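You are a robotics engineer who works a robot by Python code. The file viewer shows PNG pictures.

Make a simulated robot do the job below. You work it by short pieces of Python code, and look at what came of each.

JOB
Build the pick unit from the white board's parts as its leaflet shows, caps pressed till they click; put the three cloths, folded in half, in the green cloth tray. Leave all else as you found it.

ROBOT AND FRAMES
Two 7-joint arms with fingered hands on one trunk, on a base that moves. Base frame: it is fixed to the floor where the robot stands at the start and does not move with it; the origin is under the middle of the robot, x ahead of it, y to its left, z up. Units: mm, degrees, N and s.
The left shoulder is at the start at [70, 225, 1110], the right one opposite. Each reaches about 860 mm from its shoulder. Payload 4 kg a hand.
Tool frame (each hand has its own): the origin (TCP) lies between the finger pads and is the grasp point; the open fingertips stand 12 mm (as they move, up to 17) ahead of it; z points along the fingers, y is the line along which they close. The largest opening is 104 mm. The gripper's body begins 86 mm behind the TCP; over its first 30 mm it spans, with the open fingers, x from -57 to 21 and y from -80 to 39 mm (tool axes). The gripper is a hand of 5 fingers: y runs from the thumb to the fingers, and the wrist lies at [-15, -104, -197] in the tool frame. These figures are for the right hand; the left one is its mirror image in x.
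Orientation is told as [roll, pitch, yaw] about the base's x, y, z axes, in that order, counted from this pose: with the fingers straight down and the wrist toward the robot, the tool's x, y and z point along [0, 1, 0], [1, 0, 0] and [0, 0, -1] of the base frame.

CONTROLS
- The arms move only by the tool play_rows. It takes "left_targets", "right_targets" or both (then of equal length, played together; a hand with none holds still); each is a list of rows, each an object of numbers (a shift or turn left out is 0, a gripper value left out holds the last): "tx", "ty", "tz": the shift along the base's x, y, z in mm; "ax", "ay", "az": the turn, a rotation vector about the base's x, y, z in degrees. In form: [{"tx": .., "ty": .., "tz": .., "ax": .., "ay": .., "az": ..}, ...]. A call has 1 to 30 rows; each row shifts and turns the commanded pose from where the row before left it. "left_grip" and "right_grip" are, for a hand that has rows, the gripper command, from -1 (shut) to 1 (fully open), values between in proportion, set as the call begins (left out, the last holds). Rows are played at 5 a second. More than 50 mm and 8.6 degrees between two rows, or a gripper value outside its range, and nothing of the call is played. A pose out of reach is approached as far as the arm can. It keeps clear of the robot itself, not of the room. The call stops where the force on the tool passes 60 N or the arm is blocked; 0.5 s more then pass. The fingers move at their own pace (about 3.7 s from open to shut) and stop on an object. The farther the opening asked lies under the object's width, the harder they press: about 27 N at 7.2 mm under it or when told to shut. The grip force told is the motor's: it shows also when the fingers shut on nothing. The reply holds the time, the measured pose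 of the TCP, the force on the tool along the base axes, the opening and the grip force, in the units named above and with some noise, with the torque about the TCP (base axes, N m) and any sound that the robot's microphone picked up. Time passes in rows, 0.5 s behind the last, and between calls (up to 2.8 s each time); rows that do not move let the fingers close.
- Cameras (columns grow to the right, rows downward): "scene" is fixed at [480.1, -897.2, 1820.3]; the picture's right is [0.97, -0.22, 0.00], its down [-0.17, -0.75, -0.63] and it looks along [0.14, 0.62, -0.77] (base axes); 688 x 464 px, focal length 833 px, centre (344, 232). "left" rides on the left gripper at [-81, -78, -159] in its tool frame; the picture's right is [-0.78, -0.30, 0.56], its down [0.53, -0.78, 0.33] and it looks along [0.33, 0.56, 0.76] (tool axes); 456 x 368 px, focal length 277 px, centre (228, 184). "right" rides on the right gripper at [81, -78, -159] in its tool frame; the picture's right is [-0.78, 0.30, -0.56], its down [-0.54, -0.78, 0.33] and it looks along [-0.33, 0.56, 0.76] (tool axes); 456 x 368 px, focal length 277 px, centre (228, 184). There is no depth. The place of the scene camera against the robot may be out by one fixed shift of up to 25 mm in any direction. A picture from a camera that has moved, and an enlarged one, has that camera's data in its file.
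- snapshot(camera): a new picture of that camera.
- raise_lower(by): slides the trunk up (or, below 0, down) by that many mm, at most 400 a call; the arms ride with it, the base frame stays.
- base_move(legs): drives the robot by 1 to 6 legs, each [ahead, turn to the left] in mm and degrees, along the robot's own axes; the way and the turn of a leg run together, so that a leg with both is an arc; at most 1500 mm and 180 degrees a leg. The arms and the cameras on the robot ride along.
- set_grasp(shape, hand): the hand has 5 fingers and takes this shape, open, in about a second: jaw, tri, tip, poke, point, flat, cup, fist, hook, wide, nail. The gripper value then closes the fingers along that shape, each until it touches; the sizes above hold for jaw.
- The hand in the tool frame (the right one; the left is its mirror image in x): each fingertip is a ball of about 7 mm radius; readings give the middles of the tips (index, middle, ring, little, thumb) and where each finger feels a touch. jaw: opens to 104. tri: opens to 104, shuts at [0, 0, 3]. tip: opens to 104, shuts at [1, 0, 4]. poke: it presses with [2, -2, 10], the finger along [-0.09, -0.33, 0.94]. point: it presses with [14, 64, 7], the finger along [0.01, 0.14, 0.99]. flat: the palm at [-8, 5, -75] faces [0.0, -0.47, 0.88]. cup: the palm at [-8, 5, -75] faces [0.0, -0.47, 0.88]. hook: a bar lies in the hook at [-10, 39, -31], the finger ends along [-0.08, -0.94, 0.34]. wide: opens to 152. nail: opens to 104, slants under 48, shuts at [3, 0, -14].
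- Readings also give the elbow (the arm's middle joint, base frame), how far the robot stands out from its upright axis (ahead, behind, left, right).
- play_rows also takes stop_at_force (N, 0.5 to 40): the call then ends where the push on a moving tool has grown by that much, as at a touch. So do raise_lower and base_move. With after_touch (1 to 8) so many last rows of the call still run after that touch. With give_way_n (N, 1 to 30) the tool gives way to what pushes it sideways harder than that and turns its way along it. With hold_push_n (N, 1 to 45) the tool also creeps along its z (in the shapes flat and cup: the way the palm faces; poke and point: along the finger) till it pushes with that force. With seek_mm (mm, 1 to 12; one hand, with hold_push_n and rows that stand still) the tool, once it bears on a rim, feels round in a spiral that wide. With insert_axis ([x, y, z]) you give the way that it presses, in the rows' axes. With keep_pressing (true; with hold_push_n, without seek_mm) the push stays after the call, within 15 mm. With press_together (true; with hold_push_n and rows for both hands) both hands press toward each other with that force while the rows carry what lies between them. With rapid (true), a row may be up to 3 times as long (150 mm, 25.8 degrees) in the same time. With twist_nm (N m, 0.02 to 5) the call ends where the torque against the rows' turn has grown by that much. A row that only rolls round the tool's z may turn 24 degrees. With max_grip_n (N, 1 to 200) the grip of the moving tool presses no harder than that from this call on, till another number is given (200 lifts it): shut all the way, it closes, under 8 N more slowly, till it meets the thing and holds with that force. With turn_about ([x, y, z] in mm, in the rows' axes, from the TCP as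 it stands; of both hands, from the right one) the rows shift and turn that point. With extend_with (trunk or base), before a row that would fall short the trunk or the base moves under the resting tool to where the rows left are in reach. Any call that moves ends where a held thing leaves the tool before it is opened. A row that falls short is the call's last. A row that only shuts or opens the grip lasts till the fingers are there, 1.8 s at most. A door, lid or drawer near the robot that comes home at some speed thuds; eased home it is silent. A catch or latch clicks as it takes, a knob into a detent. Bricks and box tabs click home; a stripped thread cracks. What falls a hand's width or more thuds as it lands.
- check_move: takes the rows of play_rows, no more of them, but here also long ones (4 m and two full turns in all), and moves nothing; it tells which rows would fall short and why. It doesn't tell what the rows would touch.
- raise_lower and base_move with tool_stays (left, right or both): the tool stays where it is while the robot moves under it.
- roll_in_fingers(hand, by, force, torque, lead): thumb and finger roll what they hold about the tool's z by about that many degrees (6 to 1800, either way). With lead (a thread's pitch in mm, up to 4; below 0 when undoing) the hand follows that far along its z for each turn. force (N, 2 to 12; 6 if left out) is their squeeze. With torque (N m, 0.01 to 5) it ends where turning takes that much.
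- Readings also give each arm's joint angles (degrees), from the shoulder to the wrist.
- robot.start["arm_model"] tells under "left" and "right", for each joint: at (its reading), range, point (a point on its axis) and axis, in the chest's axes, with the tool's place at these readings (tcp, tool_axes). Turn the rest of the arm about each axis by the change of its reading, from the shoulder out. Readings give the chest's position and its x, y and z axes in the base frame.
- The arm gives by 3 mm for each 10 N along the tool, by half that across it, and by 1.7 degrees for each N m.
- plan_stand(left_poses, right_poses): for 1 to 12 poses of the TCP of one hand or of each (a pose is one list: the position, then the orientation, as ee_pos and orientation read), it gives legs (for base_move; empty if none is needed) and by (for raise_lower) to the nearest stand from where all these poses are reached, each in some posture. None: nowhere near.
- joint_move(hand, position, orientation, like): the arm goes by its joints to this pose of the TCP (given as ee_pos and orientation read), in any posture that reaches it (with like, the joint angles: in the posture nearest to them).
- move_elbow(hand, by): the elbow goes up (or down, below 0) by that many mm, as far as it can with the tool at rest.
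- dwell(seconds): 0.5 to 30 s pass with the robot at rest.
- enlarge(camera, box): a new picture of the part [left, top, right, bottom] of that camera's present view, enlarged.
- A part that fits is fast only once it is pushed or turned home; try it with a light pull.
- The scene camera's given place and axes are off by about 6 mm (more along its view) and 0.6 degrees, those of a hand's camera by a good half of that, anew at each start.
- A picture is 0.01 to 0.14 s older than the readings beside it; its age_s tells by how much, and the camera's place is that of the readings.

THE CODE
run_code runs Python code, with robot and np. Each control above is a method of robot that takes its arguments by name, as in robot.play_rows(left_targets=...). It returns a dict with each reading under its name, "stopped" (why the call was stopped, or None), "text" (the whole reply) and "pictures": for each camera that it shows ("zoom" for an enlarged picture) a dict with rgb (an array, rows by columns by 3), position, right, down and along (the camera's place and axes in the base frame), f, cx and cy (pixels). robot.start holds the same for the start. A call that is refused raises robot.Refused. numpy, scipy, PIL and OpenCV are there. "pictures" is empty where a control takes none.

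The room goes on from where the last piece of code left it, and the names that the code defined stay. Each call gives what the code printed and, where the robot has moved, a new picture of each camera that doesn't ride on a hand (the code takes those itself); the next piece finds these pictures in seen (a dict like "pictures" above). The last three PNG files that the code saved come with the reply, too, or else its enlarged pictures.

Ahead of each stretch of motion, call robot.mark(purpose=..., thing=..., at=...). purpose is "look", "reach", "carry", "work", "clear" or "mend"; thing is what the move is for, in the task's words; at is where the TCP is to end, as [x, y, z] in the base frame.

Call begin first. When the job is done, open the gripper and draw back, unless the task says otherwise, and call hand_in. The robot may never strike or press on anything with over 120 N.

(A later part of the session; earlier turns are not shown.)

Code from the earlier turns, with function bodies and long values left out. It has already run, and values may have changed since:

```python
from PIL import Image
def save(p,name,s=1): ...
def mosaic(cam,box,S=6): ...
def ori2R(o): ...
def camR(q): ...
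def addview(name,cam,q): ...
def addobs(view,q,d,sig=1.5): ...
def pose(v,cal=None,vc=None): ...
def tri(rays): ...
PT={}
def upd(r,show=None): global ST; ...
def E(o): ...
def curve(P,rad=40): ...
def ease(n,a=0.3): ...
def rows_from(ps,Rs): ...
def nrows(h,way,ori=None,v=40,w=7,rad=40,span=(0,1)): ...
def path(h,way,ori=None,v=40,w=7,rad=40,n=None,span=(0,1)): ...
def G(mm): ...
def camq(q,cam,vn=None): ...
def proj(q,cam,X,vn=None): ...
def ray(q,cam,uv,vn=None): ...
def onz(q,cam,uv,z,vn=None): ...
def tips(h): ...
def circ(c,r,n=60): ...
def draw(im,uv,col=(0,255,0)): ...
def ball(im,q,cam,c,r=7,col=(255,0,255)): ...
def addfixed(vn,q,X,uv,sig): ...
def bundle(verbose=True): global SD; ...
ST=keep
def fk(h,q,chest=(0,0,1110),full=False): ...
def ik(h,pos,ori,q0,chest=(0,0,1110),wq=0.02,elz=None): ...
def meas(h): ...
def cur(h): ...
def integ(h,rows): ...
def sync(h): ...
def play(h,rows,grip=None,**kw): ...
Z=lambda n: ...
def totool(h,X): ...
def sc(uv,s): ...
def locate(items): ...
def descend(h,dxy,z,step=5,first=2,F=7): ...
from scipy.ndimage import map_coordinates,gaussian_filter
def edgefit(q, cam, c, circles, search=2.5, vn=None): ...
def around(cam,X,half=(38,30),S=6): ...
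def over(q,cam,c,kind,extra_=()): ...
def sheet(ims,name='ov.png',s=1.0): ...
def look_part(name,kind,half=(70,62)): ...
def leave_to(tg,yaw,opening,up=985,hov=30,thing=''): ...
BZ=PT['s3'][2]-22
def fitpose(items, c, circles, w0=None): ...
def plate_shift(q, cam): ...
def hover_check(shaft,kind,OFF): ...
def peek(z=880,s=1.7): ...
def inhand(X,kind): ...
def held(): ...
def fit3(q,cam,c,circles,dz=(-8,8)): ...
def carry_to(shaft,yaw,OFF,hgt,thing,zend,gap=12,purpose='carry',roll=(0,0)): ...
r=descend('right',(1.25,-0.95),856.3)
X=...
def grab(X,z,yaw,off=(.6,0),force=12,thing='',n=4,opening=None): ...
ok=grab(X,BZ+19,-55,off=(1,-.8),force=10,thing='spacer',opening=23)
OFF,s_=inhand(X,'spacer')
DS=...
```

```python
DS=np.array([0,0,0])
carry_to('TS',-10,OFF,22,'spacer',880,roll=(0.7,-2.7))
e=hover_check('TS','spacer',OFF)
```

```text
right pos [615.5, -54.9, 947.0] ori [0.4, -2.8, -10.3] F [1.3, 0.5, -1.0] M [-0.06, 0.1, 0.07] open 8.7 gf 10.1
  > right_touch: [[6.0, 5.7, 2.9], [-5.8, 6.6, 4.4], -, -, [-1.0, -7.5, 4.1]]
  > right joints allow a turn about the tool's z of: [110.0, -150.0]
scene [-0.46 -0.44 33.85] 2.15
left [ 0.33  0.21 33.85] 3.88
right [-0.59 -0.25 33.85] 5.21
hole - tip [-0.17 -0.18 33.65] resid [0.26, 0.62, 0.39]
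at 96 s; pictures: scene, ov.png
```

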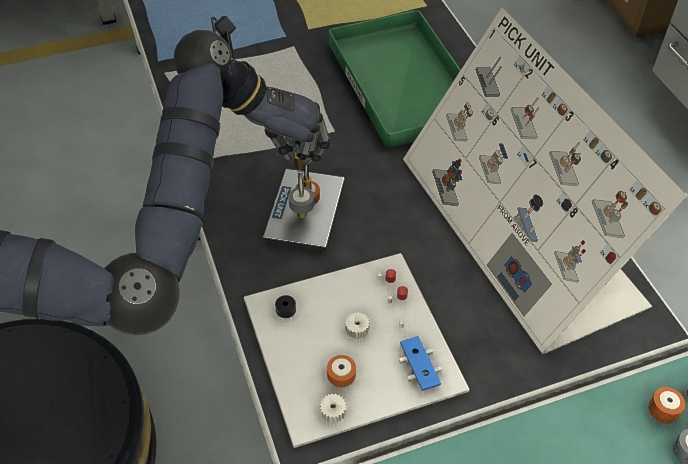

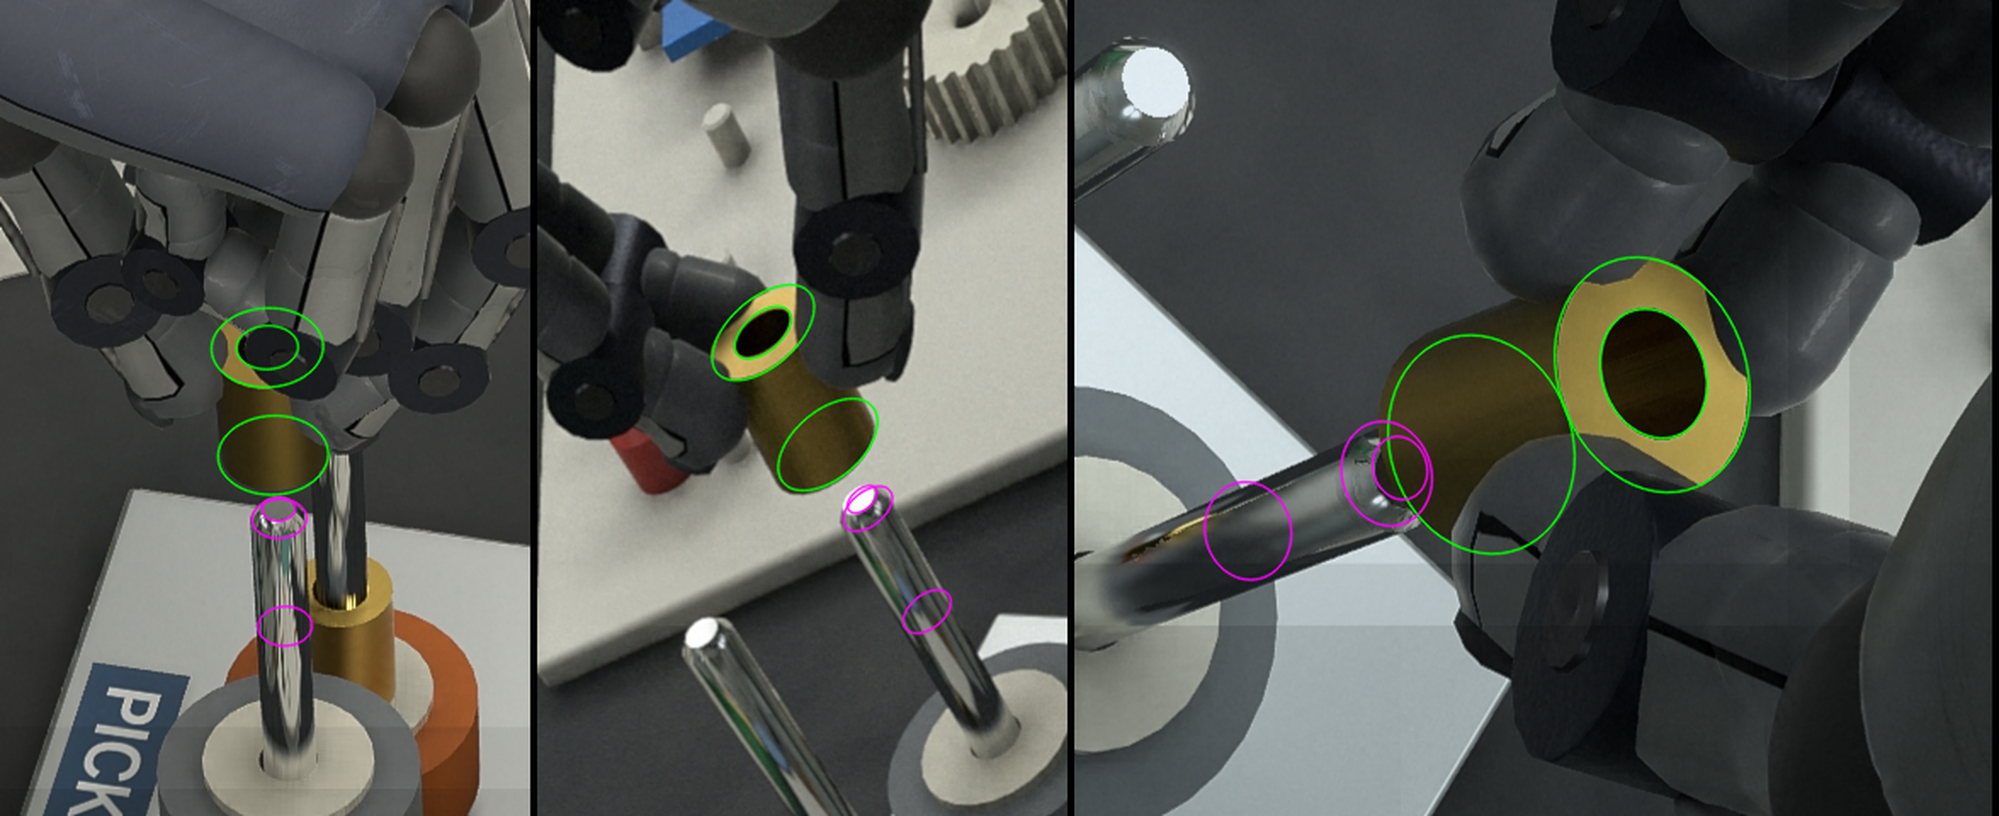

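```python
r=descend('right',(0.15,-0.4),880.6)
if not r['stopped'] and held():
    robot.mark(purpose='clear',thing='spacer',at=[616,-56,960])
    play('right',Z(2),G(26))
    tg=np.array([*PT['o2'][:2],BZ+15])-ori2R([0,0,15])@[1,-.8,0]
    leave_to(tg,15,55,thing='orange roller',hov=28)
    X=look_part('o2','roller')
peek()
```

```text
right pos [615.8, -55.6, 881.9] ori [0.4, -2.8, -10.4] F [-0.4, 0.8, 1.5] M [-0.06, 0.21, -0.01] open 8.7 gf 9.5
  > right_touch: [[5.7, 6.0, 4.7], [-5.4, 6.0, 3.4], -, -, [-0.4, -6.2, 2.3]]
  > right joints allow a turn about the tool's z of: [110.0, -150.0]
right pos [616.0, -55.5, 881.7] ori [0.4, -2.8, -10.3] F [0.6, 0.5, 1.6] M [-0.07, 0.21, -0.03] open 25.8 gf 0.2
  > left_mean force: [1.13, -2.11, 0.48]
  > right_mean force: [0.25, 0.48, 1.55]
  > right joints allow a turn about the tool's z of: [110.0, -150.0]
right pos [611.2, -349.3, 853.7] ori [0.0, 0.0, 15.1] F [-0.4, 1.7, 2.3] M [-0.47, 0.13, -0.02] open 53.2 gf 0.0
  > right joints allow a turn about the tool's z of: [170.0, -100.0]
o2 seen at [ 609.72 -348.23  833.58] expected [ 609.87 -348.33  833.58] score 5.38 tool [ 1.42 -1.15 20.12]
at 104 s; pictures: scene, ov.png, pk.png
```

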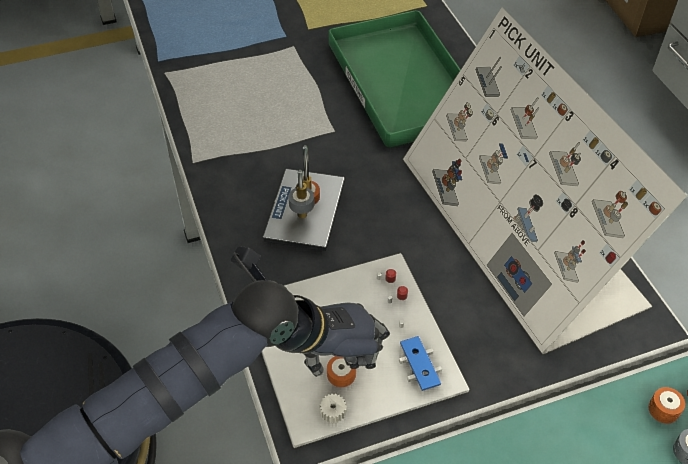

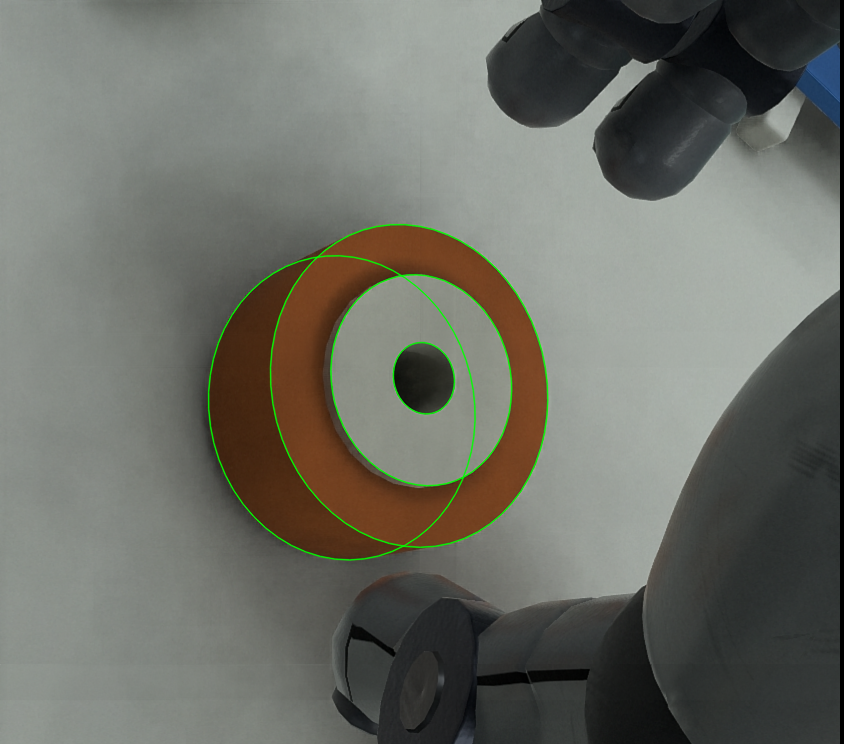

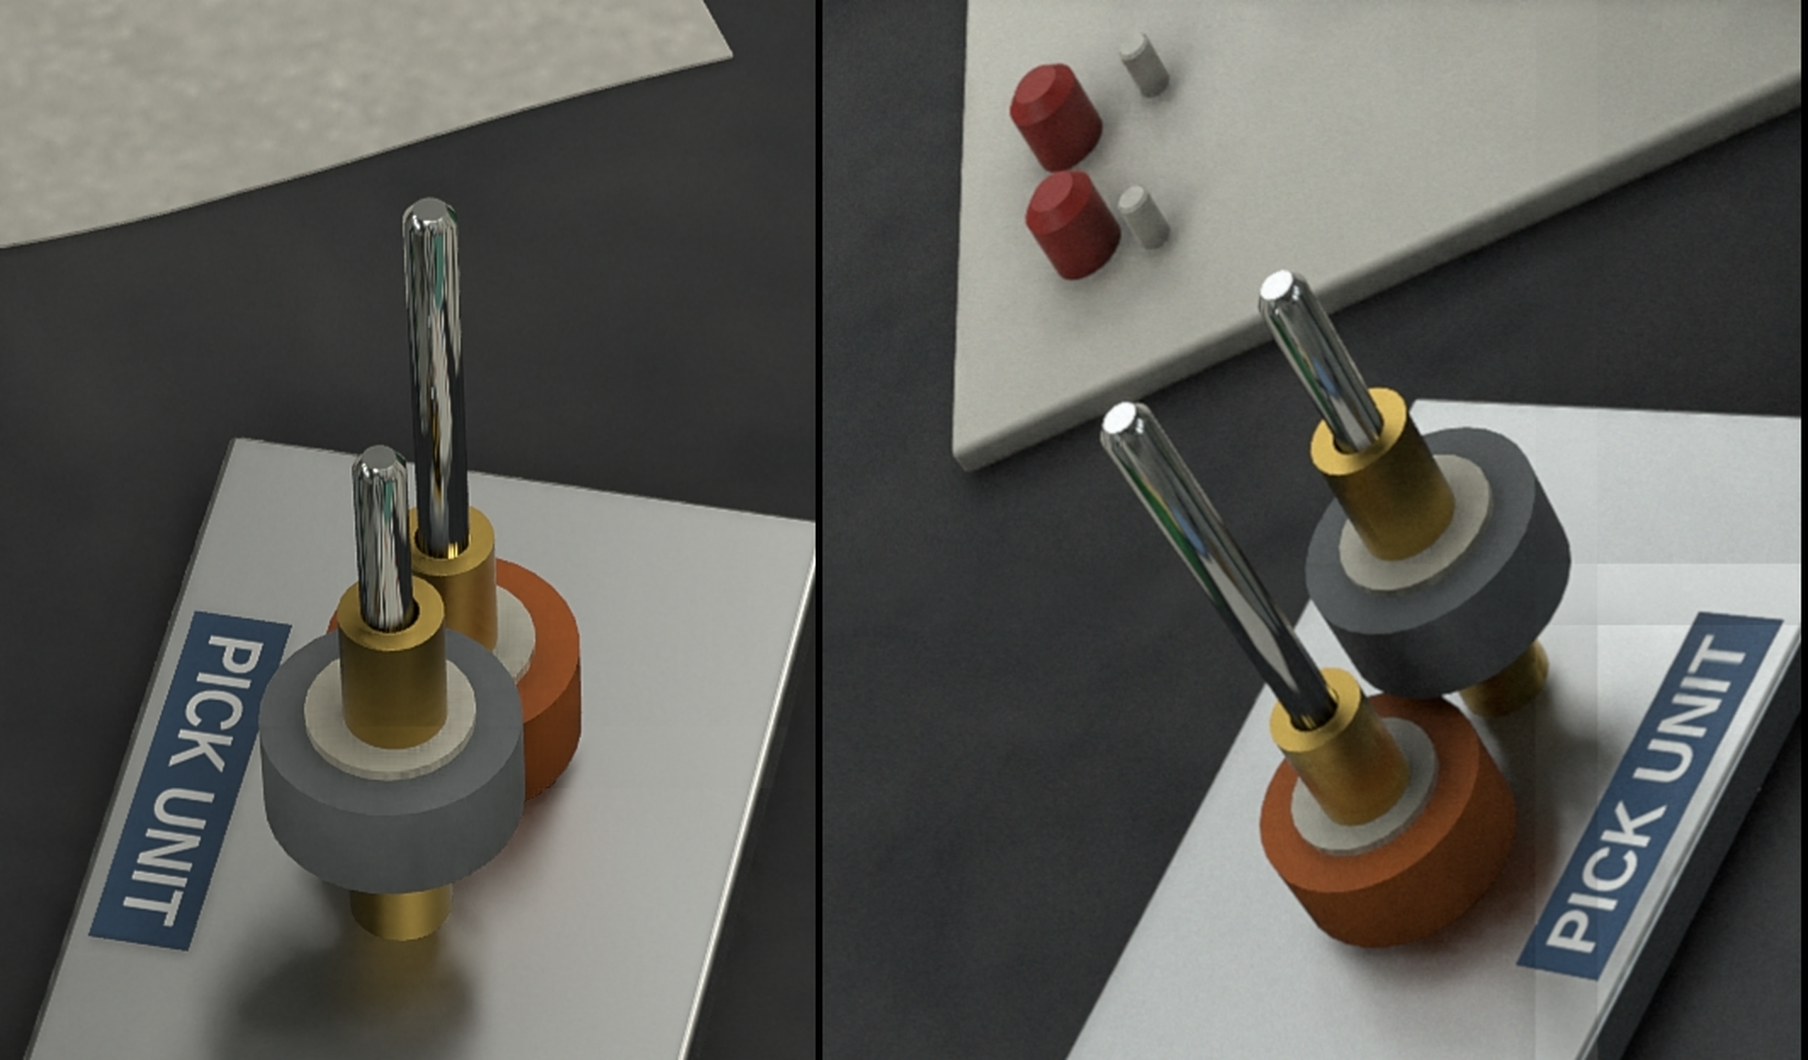

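```python
ok=grab(X,BZ+15,15,off=(1,-1),force=12,thing='orange roller',n=5)
OFF,s_=inhand(X,'roller')
if ok and held() and s_>3.5 and np.linalg.norm(OFF[:2]-[1,-1.5])<2.5:
    DS=np.array([-.5,0,0])
    carry_to('TL',15,OFF,22,'orange roller',876)
    e=hover_check('TL','roller',OFF)
```

```text
right pos [611.4, -349.2, 827.6] ori [0.0, 0.0, 15.1] F [-1.1, 0.0, 2.3] M [-0.16, -0.17, 0.05] open 53.2 gf 0.1
  > right joints allow a turn about the tool's z of: [170.0, -100.0]
right pos [611.3, -349.2, 827.5] ori [0.0, 0.0, 15.1] F [-1.0, -0.1, 2.6] M [-0.15, -0.14, 0.05] open 33.1 gf 12.2
  > left_mean force: [0.26, -0.7, -0.05]
  > right_mean force: [-1.04, 0.05, 2.54]
  > right_touch: [[8.1, 16.6, 4.1], [-7.0, 16.8, 4.4], -, -, [0.9, -20.2, 2.8]]
  > right joints allow a turn about the tool's z of: [170.0, -100.0]
[[9.0, 21.2, 4.3], [-8.8, 21.6, 4.2], [-24.9, -6.6, -65.5], [-37.5, -5.6, -70.1], [-0.5, -26.5, 3.4]]
in hand [ 1.4  -1.95 -6.08] 5.02
right pos [631.5, -22.2, 959.3] ori [0.0, 0.0, 15.0] F [0.6, 3.3, 0.1] M [-0.38, 0.28, -0.34] open 33.1 gf 11.7
  > right_touch: [[8.2, 18.2, 3.7], [-7.1, 17.2, 4.1], -, -, [0.7, -20.3, 2.5]]
  > right joints allow a turn about the tool's z of: [110.0, -100.0]
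scene [-0.56  0.89 33.66] 3.4
left [-0.05  0.96 33.66] 3.63
right [-1.64  0.77 33.66] 4.92
hole - tip [-0.66  0.84 33.5 ] resid [0.19, 0.63, 0.8]
at 111 s; pictures: scene, ih.png, ov.png
```

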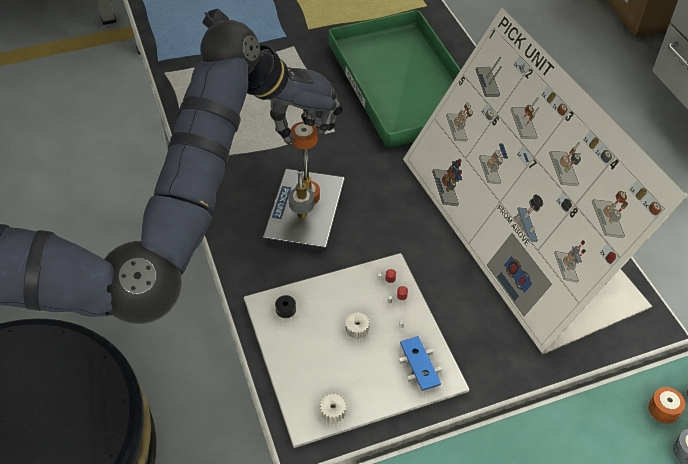

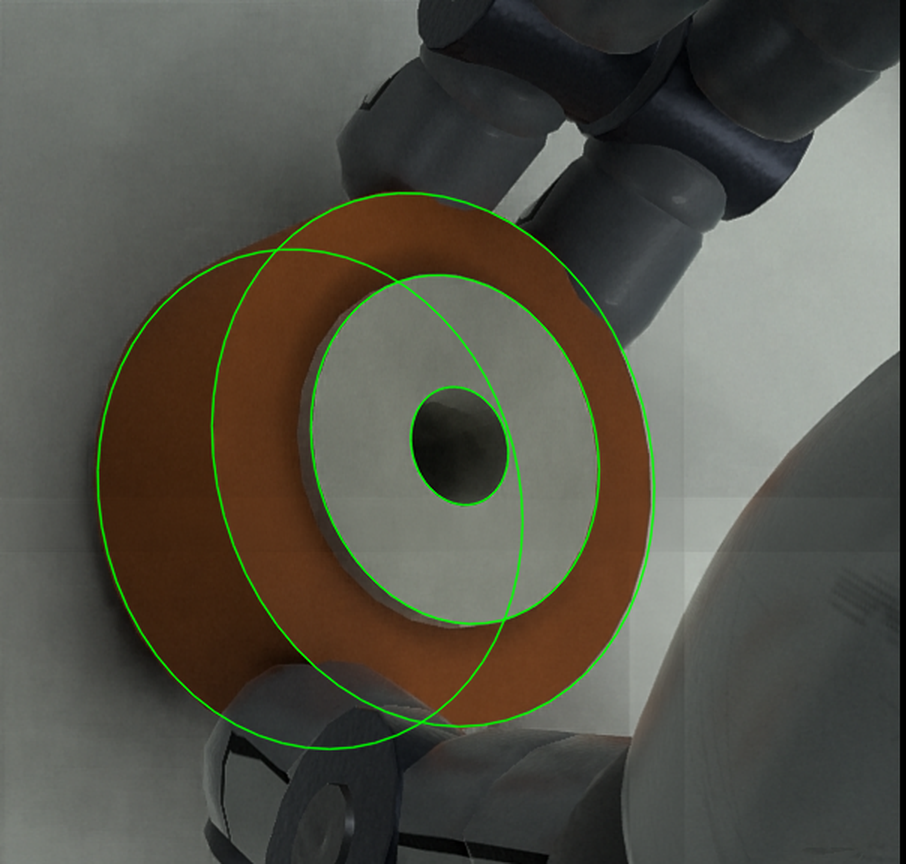

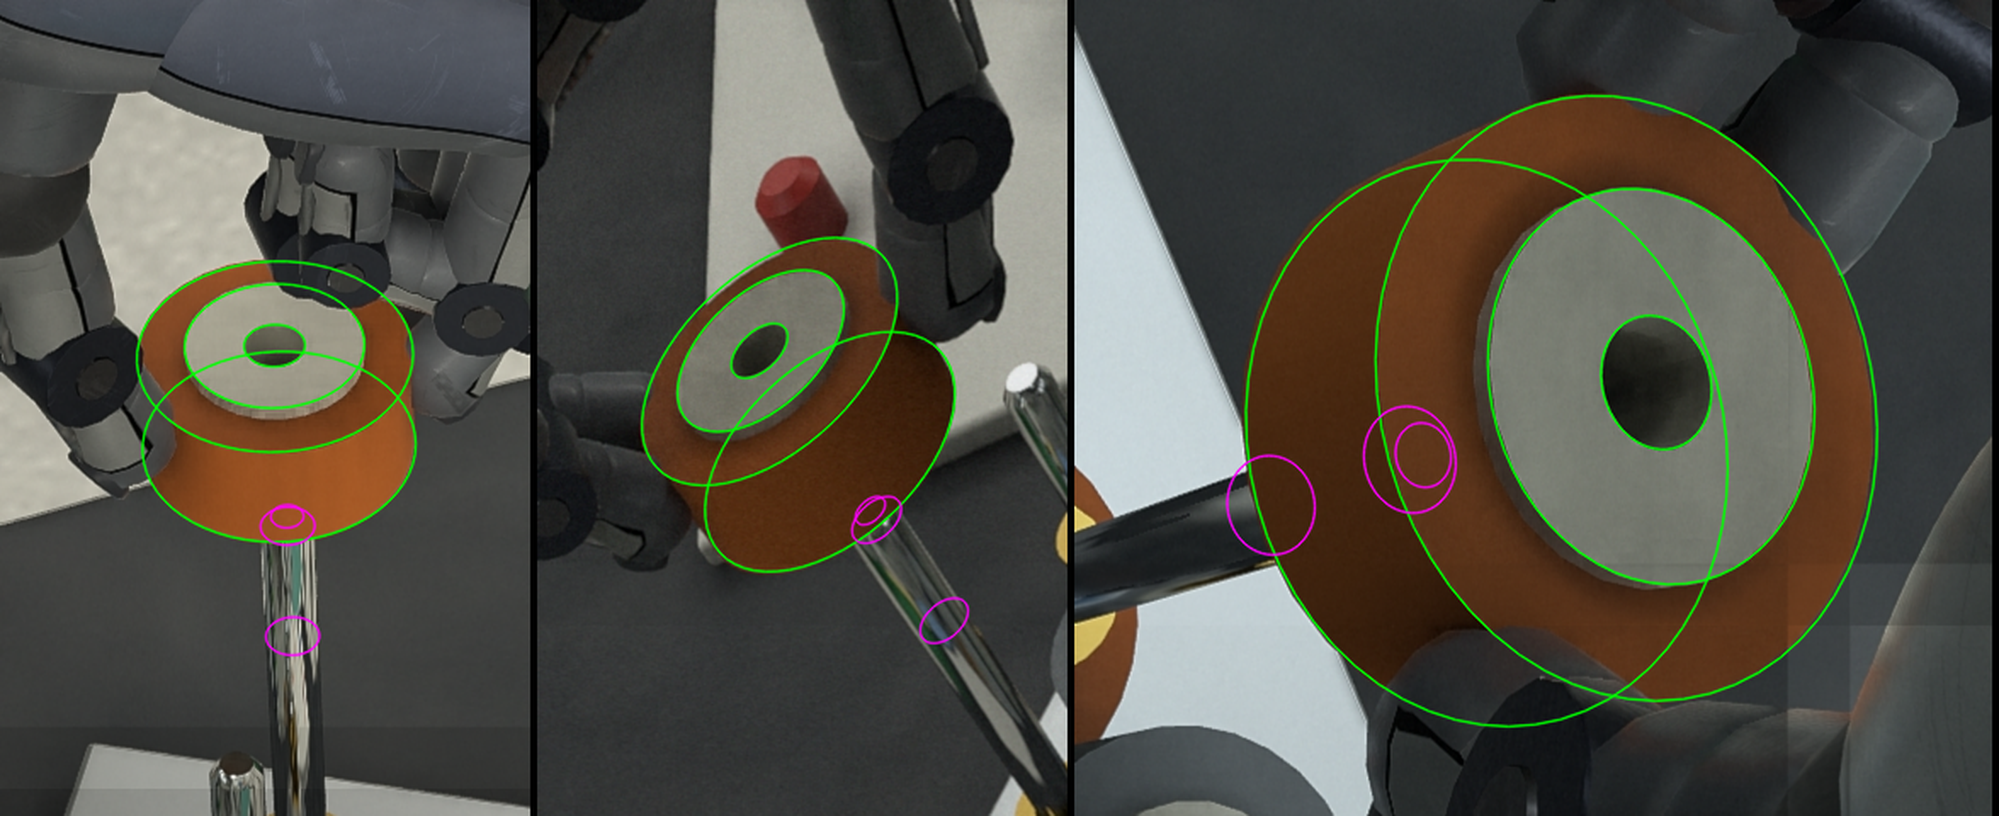

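```python
r=descend('right',(0.65,-0.75),877)
if not r['stopped'] and held():
    robot.mark(purpose='clear',thing='orange roller',at=[632,-23,960])
    play('right',Z(2),G(48))
    tg=np.array([*PT['g1'][:2],BZ+14])-ori2R([0,0,15])@[1,-1,0]
    leave_to(tg,15,48,thing='gear',hov=26)
    X=look_part('g1','gear')
peek()
```

```text
right pos [632.4, -23.4, 877.2] ori [0.0, -0.1, 15.1] F [1.4, 0.8, 3.3] M [-0.16, 0.3, 0.02] open 32.3 gf 11.7
  > right_touch: [[9.6, 16.5, 4.0], [-7.9, 16.7, 3.9], -, -, [0.2, -20.4, 3.0]]
  > right joints allow a turn about the tool's z of: [110.0, -100.0]
right pos [632.5, -23.3, 876.1] ori [0.0, 0.0, 15.0] F [0.9, 1.3, 0.6] M [-0.21, 0.2, 0.04] open 47.9 gf 0.1
  > left_mean force: [0.42, -0.43, 0.72]
  > right_mean force: [1.08, 1.25, 1.54]
  > right joints allow a turn about the tool's z of: [110.0, -100.0]
right pos [650.0, -280.6, 851.5] ori [0.0, 0.0, 15.1] F [0.3, 1.9, 2.5] M [-0.26, 0.21, -0.06] open 47.9 gf 0.1
  > right joints allow a turn about the tool's z of: [140.0, -80.0]
g1 seen at [ 649.14 -279.89  827.18] expected [ 649.11 -279.98  827.18] score 2.12 tool [ 0.91 -0.65 24.32]
at 120 s; pictures: scene, ov.png, pk.png
```

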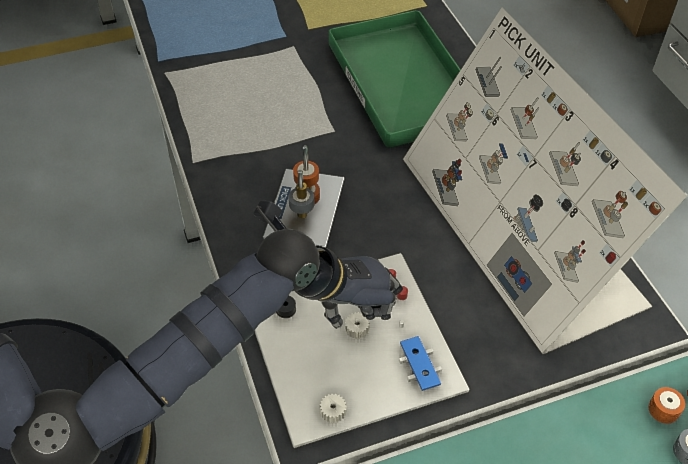

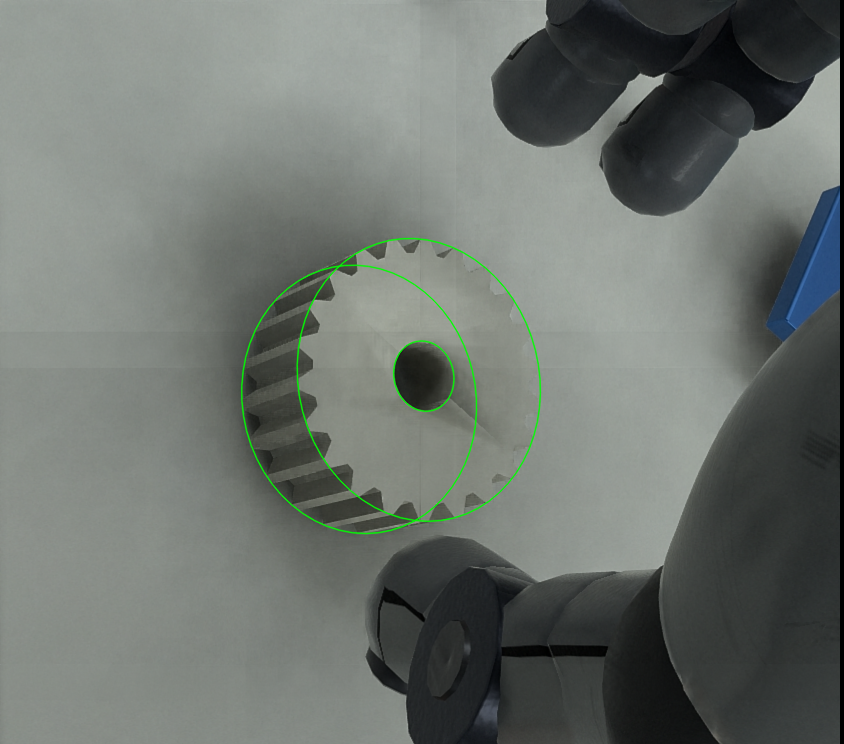

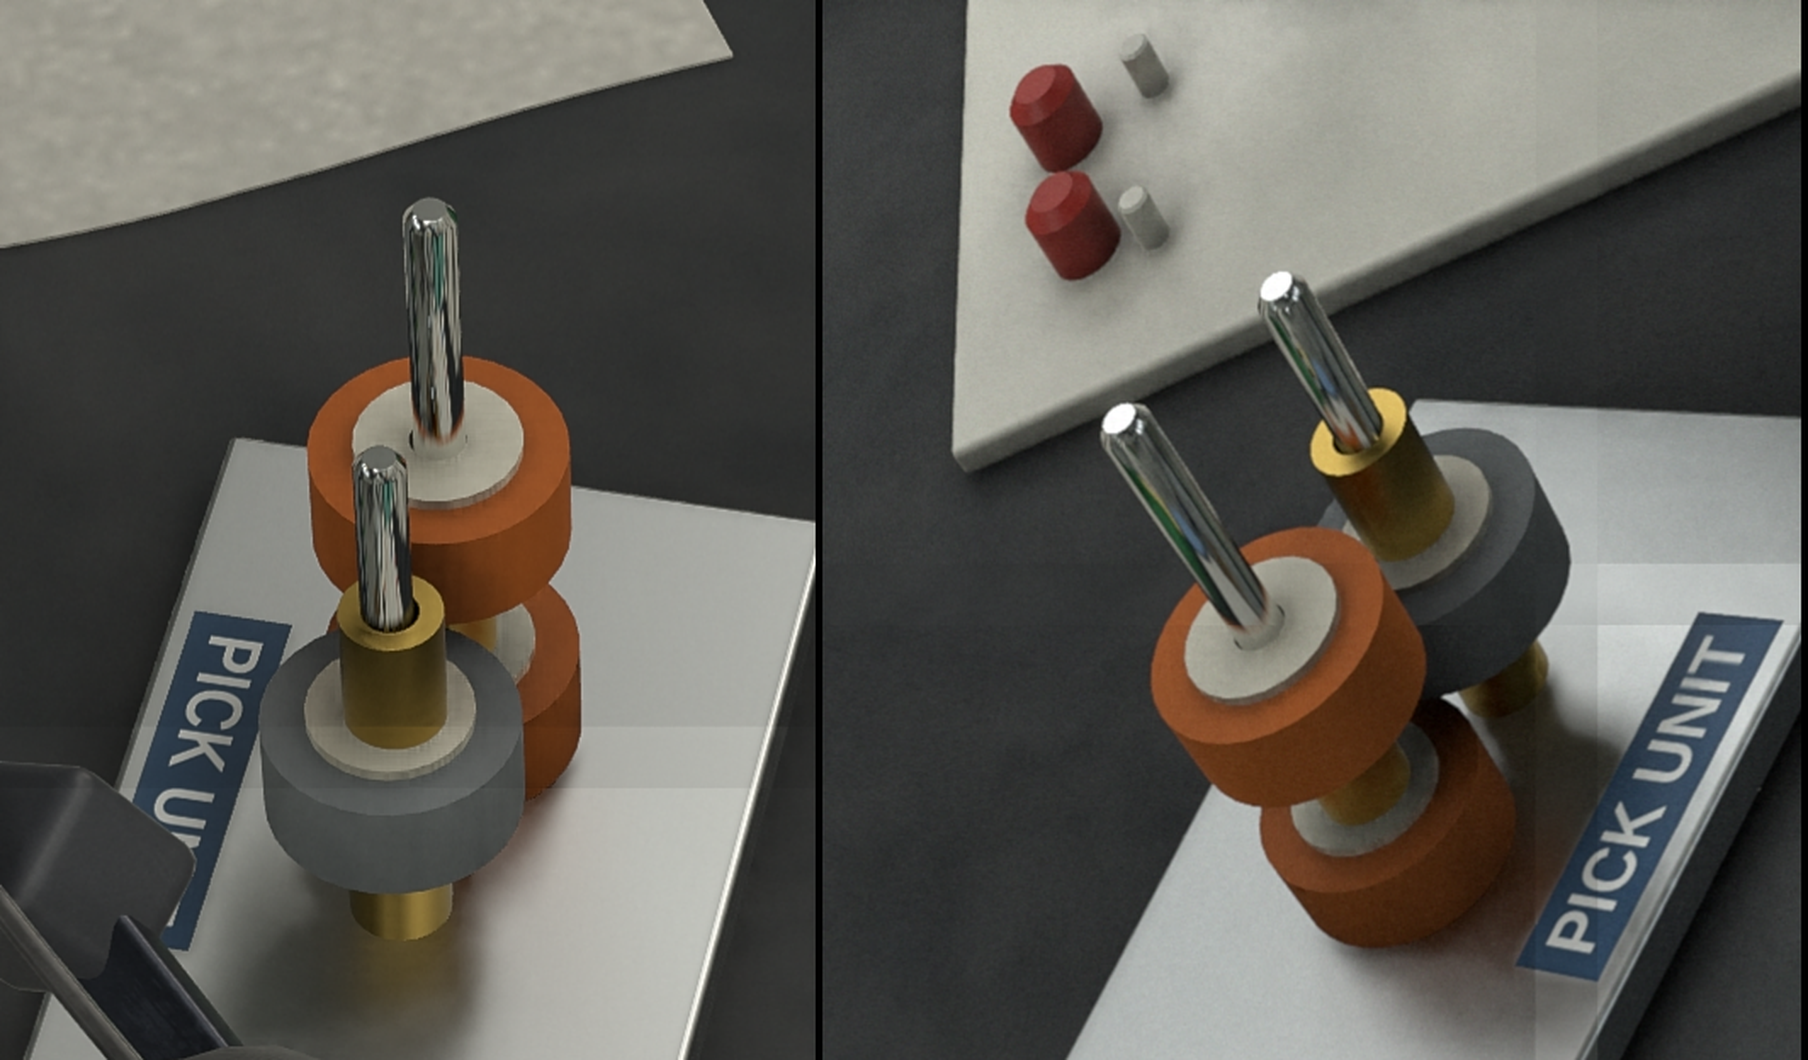

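```python
ok=grab(X,BZ+14,15,off=(1,-1),force=11,thing='gear',n=5)
OFF,s_=inhand(X,'gear')
if ok and held() and s_>1.5 and np.linalg.norm(OFF[:2]-[1,-1.5])<2.5:
    DS=np.array([0,-.3,0])
    carry_to('TL',15,OFF,16,'gear',897)
    e=hover_check('TL','gear',OFF)
```

```text
right pos [650.5, -281.1, 826.2] ori [0.0, 0.0, 15.1] F [0.5, -1.4, 1.1] M [0.12, 0.19, 0.21] open 47.9 gf 0.0
  > right joints allow a turn about the tool's z of: [140.0, -80.0]
right pos [650.6, -281.1, 825.9] ori [0.0, 0.0, 15.1] F [0.5, -1.2, 1.0] M [0.11, 0.17, 0.19] open 27.4 gf 11.4
  > left_mean force: [1.26, -1.55, 0.53]
  > right_mean force: [0.35, -1.33, 1.12]
  > right_touch: [[6.0, 16.4, 4.1], [-6.7, 14.5, 3.6], -, -, [0.3, -17.9, 2.9]]
  > right joints allow a turn about the tool's z of: [140.0, -80.0]
[[9.2, 19.5, 3.5], [-8.9, 18.9, 3.5], [-25.0, -5.6, -64.0], [-36.1, -7.3, -68.7], [-0.8, -22.3, 1.9]]
in hand [ 1.18 -1.47 -1.28] 1.96
right pos [632.5, -22.8, 958.1] ori [-0.1, 0.0, 15.0] F [1.1, 0.8, 1.5] M [-0.23, 0.22, -0.07] open 27.0 gf 10.9
  > right_touch: [[5.6, 16.2, 3.7], [-6.0, 14.9, 4.1], -, -, [0.5, -17.0, 3.4]]
  > right joints allow a turn about the tool's z of: [110.0, -100.0]
scene [ 0.64  0.1  27.66] 1.15
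left [ 1.22  1.05 27.66] 1.43
right [ 0.17  0.04 27.66] 1.79
hole - tip [ 0.87  0.3  27.29] resid [0.21, 0.68, 0.61]
at 127 s; pictures: scene, ih.png, ov.png
```

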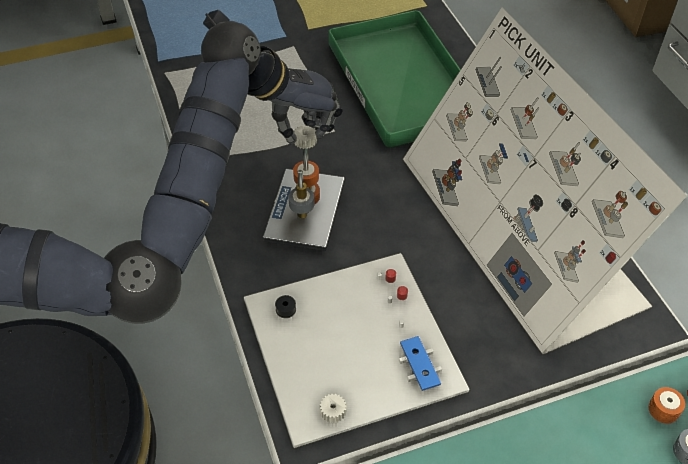

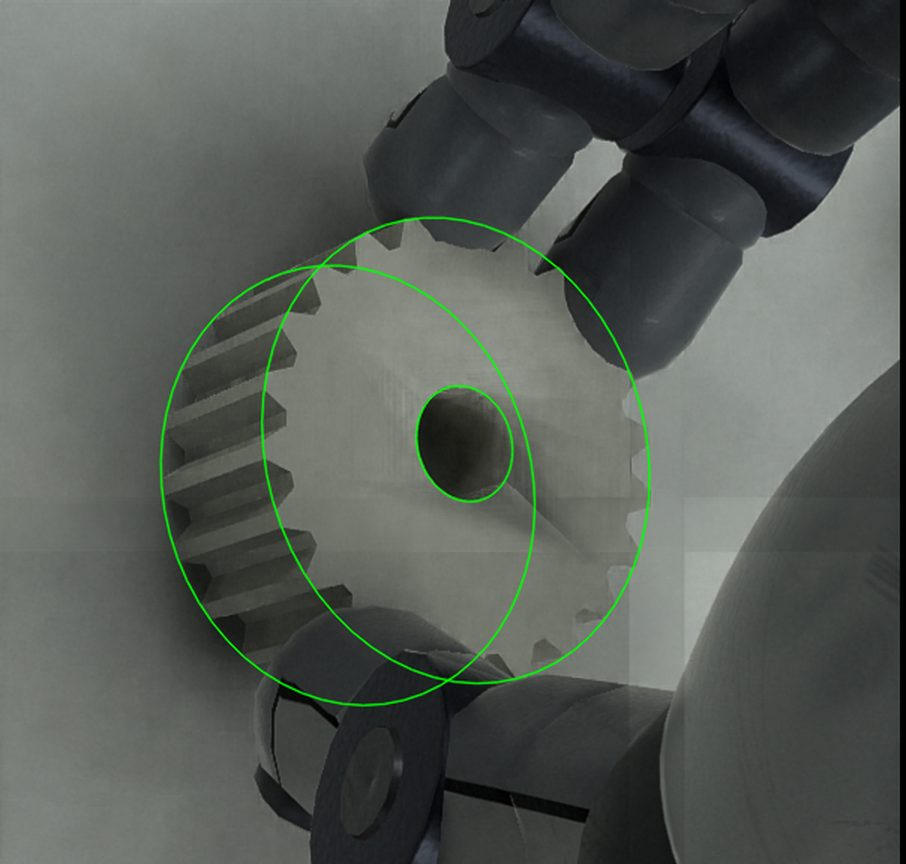

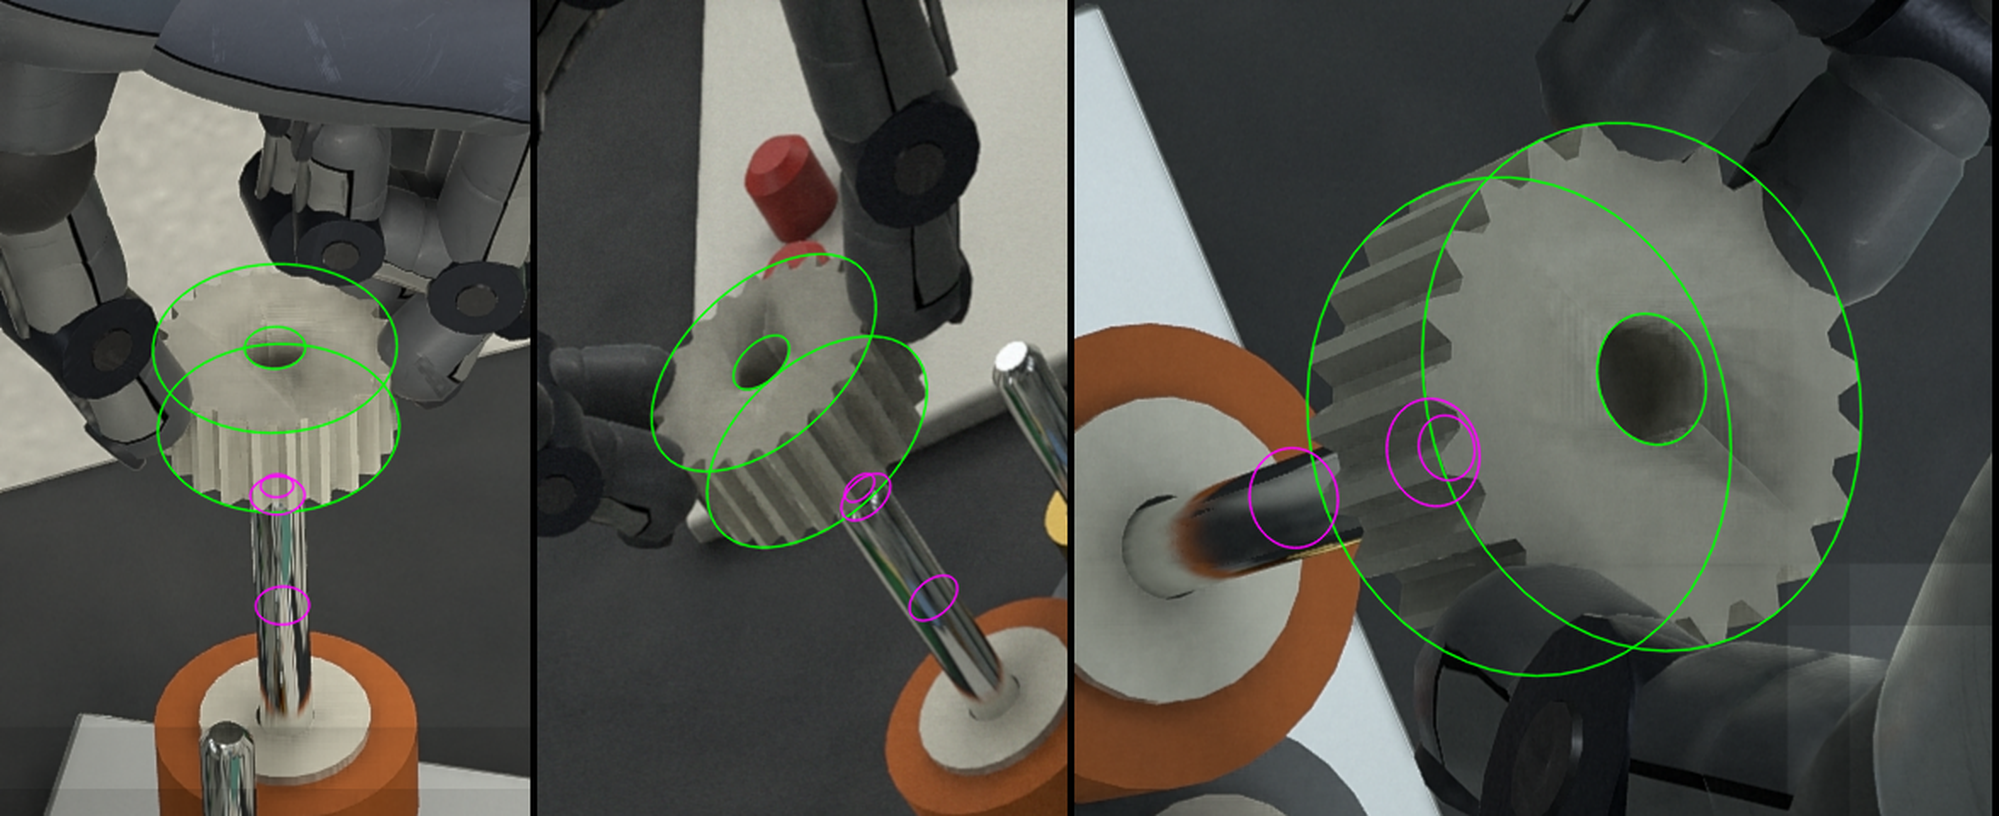

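```python
r=descend('right',(-0.7,-0.2),898.2)
if not r['stopped'] and held():
    robot.mark(purpose='clear',thing='gear',at=[632,-23,960])
    play('right',Z(2),G(46))
    tg=np.array([*PT['g2'][:2],BZ+14])-ori2R([0,0,-10])@[1,-1,0]
    leave_to(tg,-10,46,thing='gear',hov=26)
    X=look_part('g2','gear')
peek()
```

```text
right pos [631.9, -22.6, 898.5] ori [0.0, 0.0, 15.1] F [-0.6, 2.0, 1.3] M [-0.26, 0.18, -0.08] open 27.0 gf 10.7
  > right_touch: [[6.0, 16.0, 4.4], [-8.1, 15.3, 4.4], -, -, [0.5, -17.0, 2.7]]
  > right joints allow a turn about the tool's z of: [110.0, -100.0]
right pos [631.8, -22.4, 898.6] ori [0.0, 0.0, 15.1] F [-0.5, 2.1, 1.6] M [-0.28, 0.22, -0.08] open 46.0 gf 0.0
  > left_mean force: [0.85, -0.98, 0.16]
  > right_mean force: [-0.58, 1.89, 1.38]
  > right joints allow a turn about the tool's z of: [110.0, -100.0]
right pos [587.1, -401.5, 851.6] ori [-0.1, 0.1, -10.2] F [1.2, -0.3, -0.3] M [0.02, 0.25, 0.0] open 46.0 gf 0.1
  > right joints allow a turn about the tool's z of: [160.0, -130.0]
g2 seen at [ 587.08 -398.68  827.13] expected [ 586.44 -398.99  827.13] score 2.23 tool [ 2.81 -0.47 24.47]
at 135 s; pictures: scene, ov.png, pk.png
```

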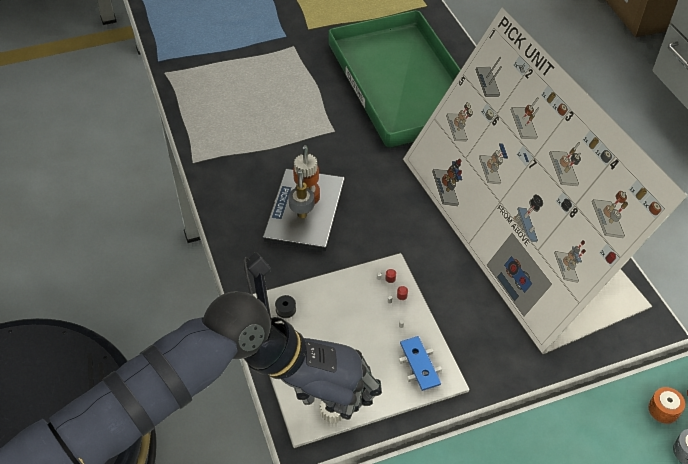

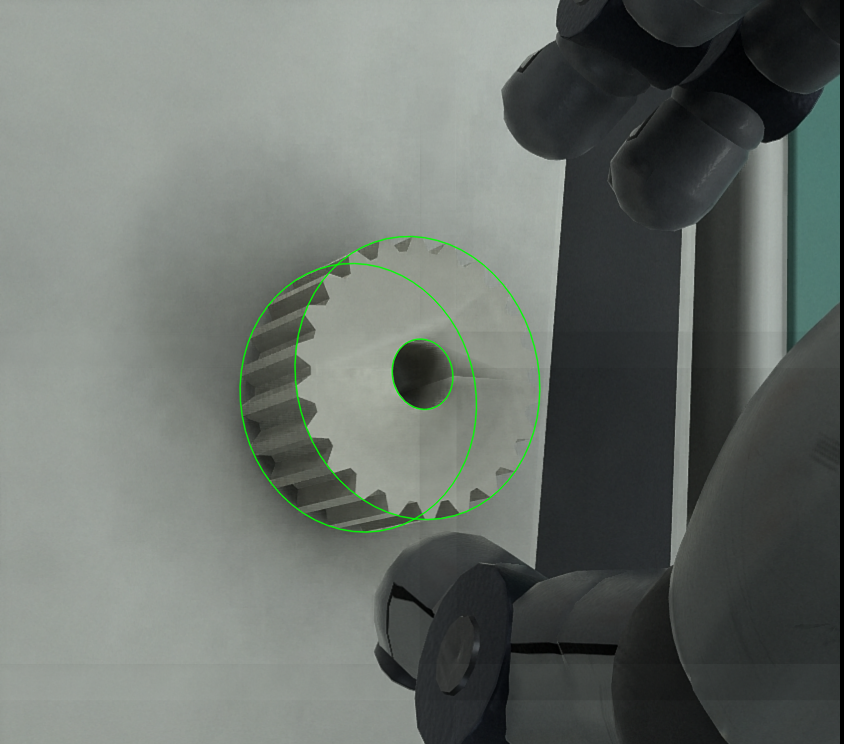

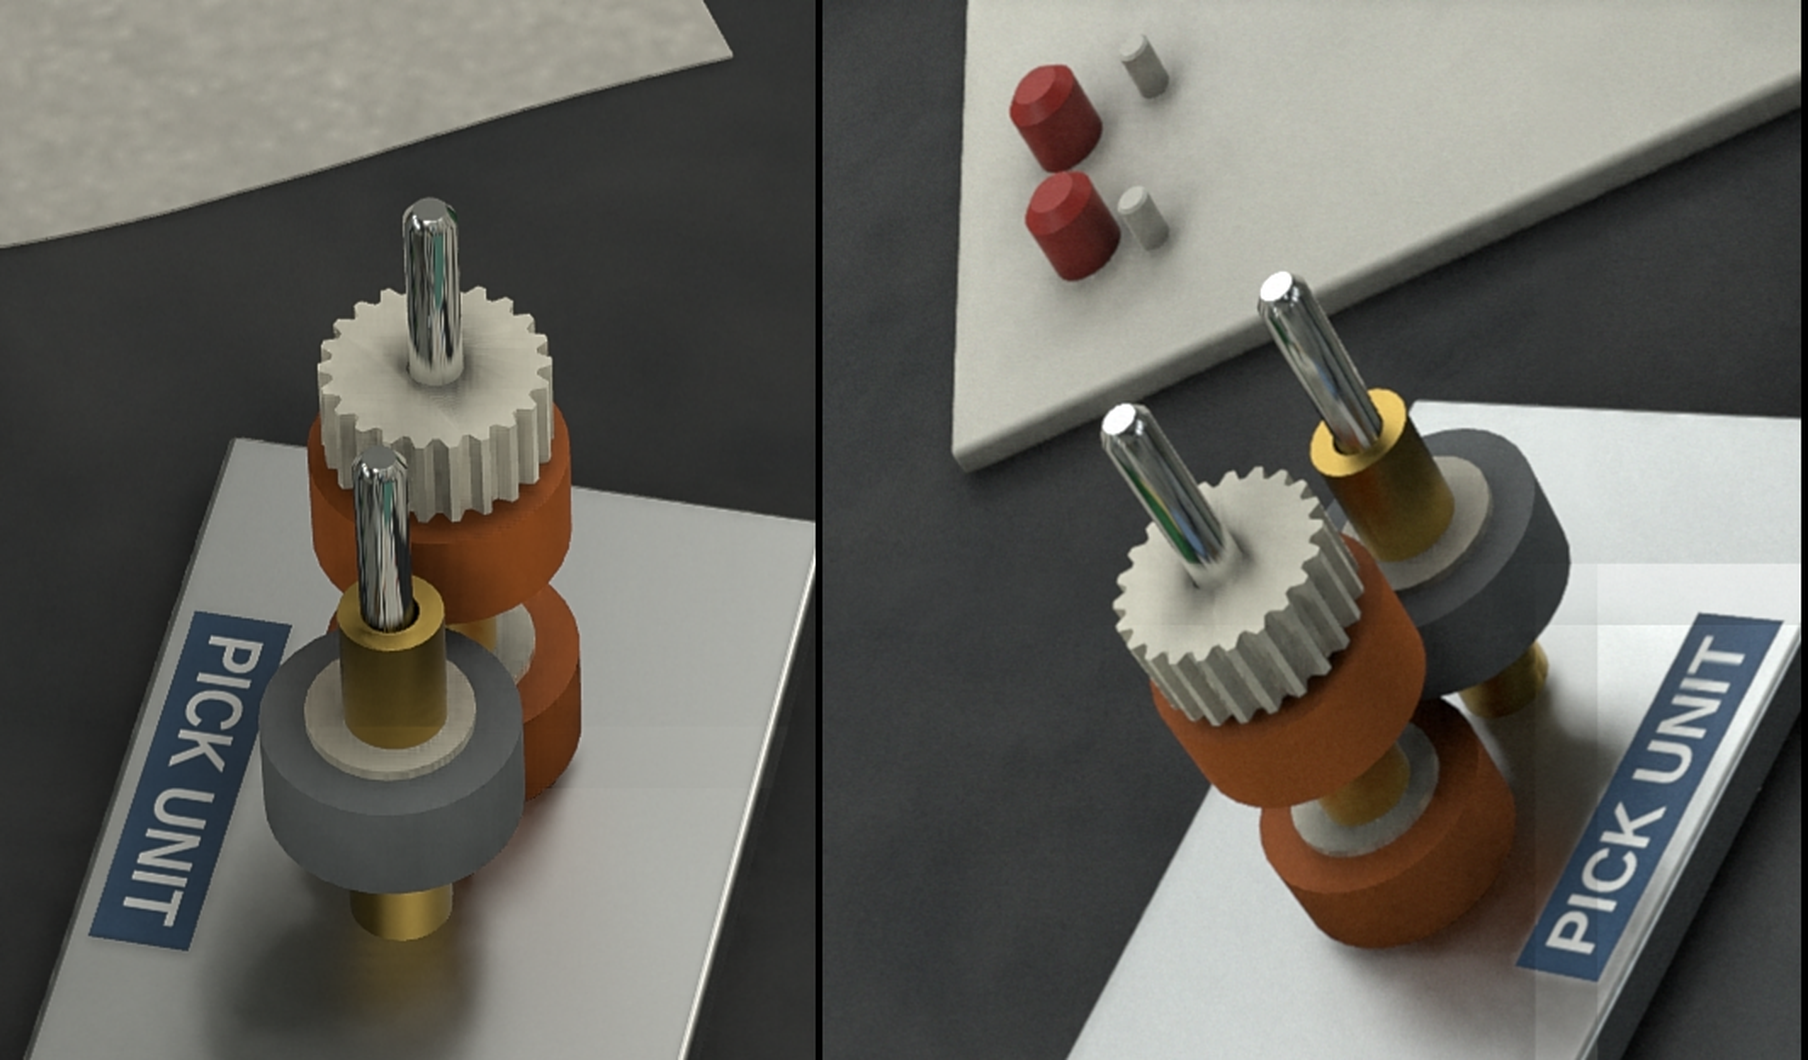

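```python
ok=grab(X,BZ+14,-10,off=(1,-1),force=11,thing='gear',n=5)
OFF,s_=inhand(X,'gear')
def polar(q,cam,c,r0=13,r1=20):
    im=q['rgb'].astype(np.float32).mean(2);A=np.radians(np.arange(0,360,.25));Rr=np.arange(r1,r0,-.07)
    P=np.array(c)+np.stack([np.outer(Rr,np.cos(A)),np.outer(Rr,np.sin(A)),np.zeros((len(Rr),len(A)))],-1)
    uv=proj(q,cam,P.reshape(-1,3));return map_coordinates(im,uv[:,::-1].T,order=1).reshape(len(Rr),len(A)),A,Rr
c1=np.r_[PT['TL'][:2],898.7]
Xh=np.array(ST['right_ee_pos'])+ori2R(ST['right_orientation'])@OFF
out=[]
for nm,q,cam,c in(('L',around('left',c1,(30,30)),'left',c1),('S',around('scene',c1,(30,30)),'scene',c1),('R',around('right',Xh,(45,45)),'right',Xh)):
    I,A,Rr=polar(q,cam,c);out.append(I)
    sig=I[(Rr>16.2)&(Rr<17.2)].mean(0)
    sp={N:(sig*np.exp(1j*N*A)).mean() for N in range(18,27)};N=max(sp,key=lambda n:abs(sp[n]))
    print(nm,N,round(abs(sp[N]),2),'tooth at',np.degrees(np.angle(sp[N]))/N%(360/N))
Image.fromarray(np.vstack(out).clip(0,255).astype(np.uint8)).save('pol.png')
print(np.degrees(np.arctan2(*(PT['TL']-PT['TS'])[1::-1])),np.linalg.norm((PT['TL']-PT['TS'])[:2]))
```

```text
right pos [587.6, -399.4, 825.8] ori [0.4, 0.1, -10.2] F [0.9, 0.4, 1.0] M [-0.07, 0.3, 0.14] open 46.0 gf 0.0
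  > right joints allow a turn about the tool's z of: [160.0, -120.0]
right pos [587.5, -399.3, 825.7] ori [0.4, 0.1, -10.2] F [0.6, 0.3, 0.9] M [-0.06, 0.27, 0.14] open 27.7 gf 10.6
  > left_mean force: [-0.1, -1.36, -0.67]
  > right_mean force: [0.82, 0.3, 0.96]
  > right_touch: [[7.5, 15.2, 4.2], [-6.9, 14.9, 3.8], -, -, [0.9, -16.6, 3.1]]
  > right joints allow a turn about the tool's z of: [160.0, -120.0]
[[9.1, 18.7, 3.5], [-9.4, 18.8, 4.5], [-24.8, -6.5, -64.0], [-36.2, -6.9, -68.9], [0.3, -22.8, 3.7]]
in hand [ 0.57 -1.27 -1.42] 1.92
L 21 14.32 tooth at 12.773102279623792
S 22 12.98 tooth at 5.647942305312425
R 22 9.38 tooth at 14.53253900619197
65.90892289757879 36.09188341486017
at 139 s; pictures: scene, ih.png, pol.png
```

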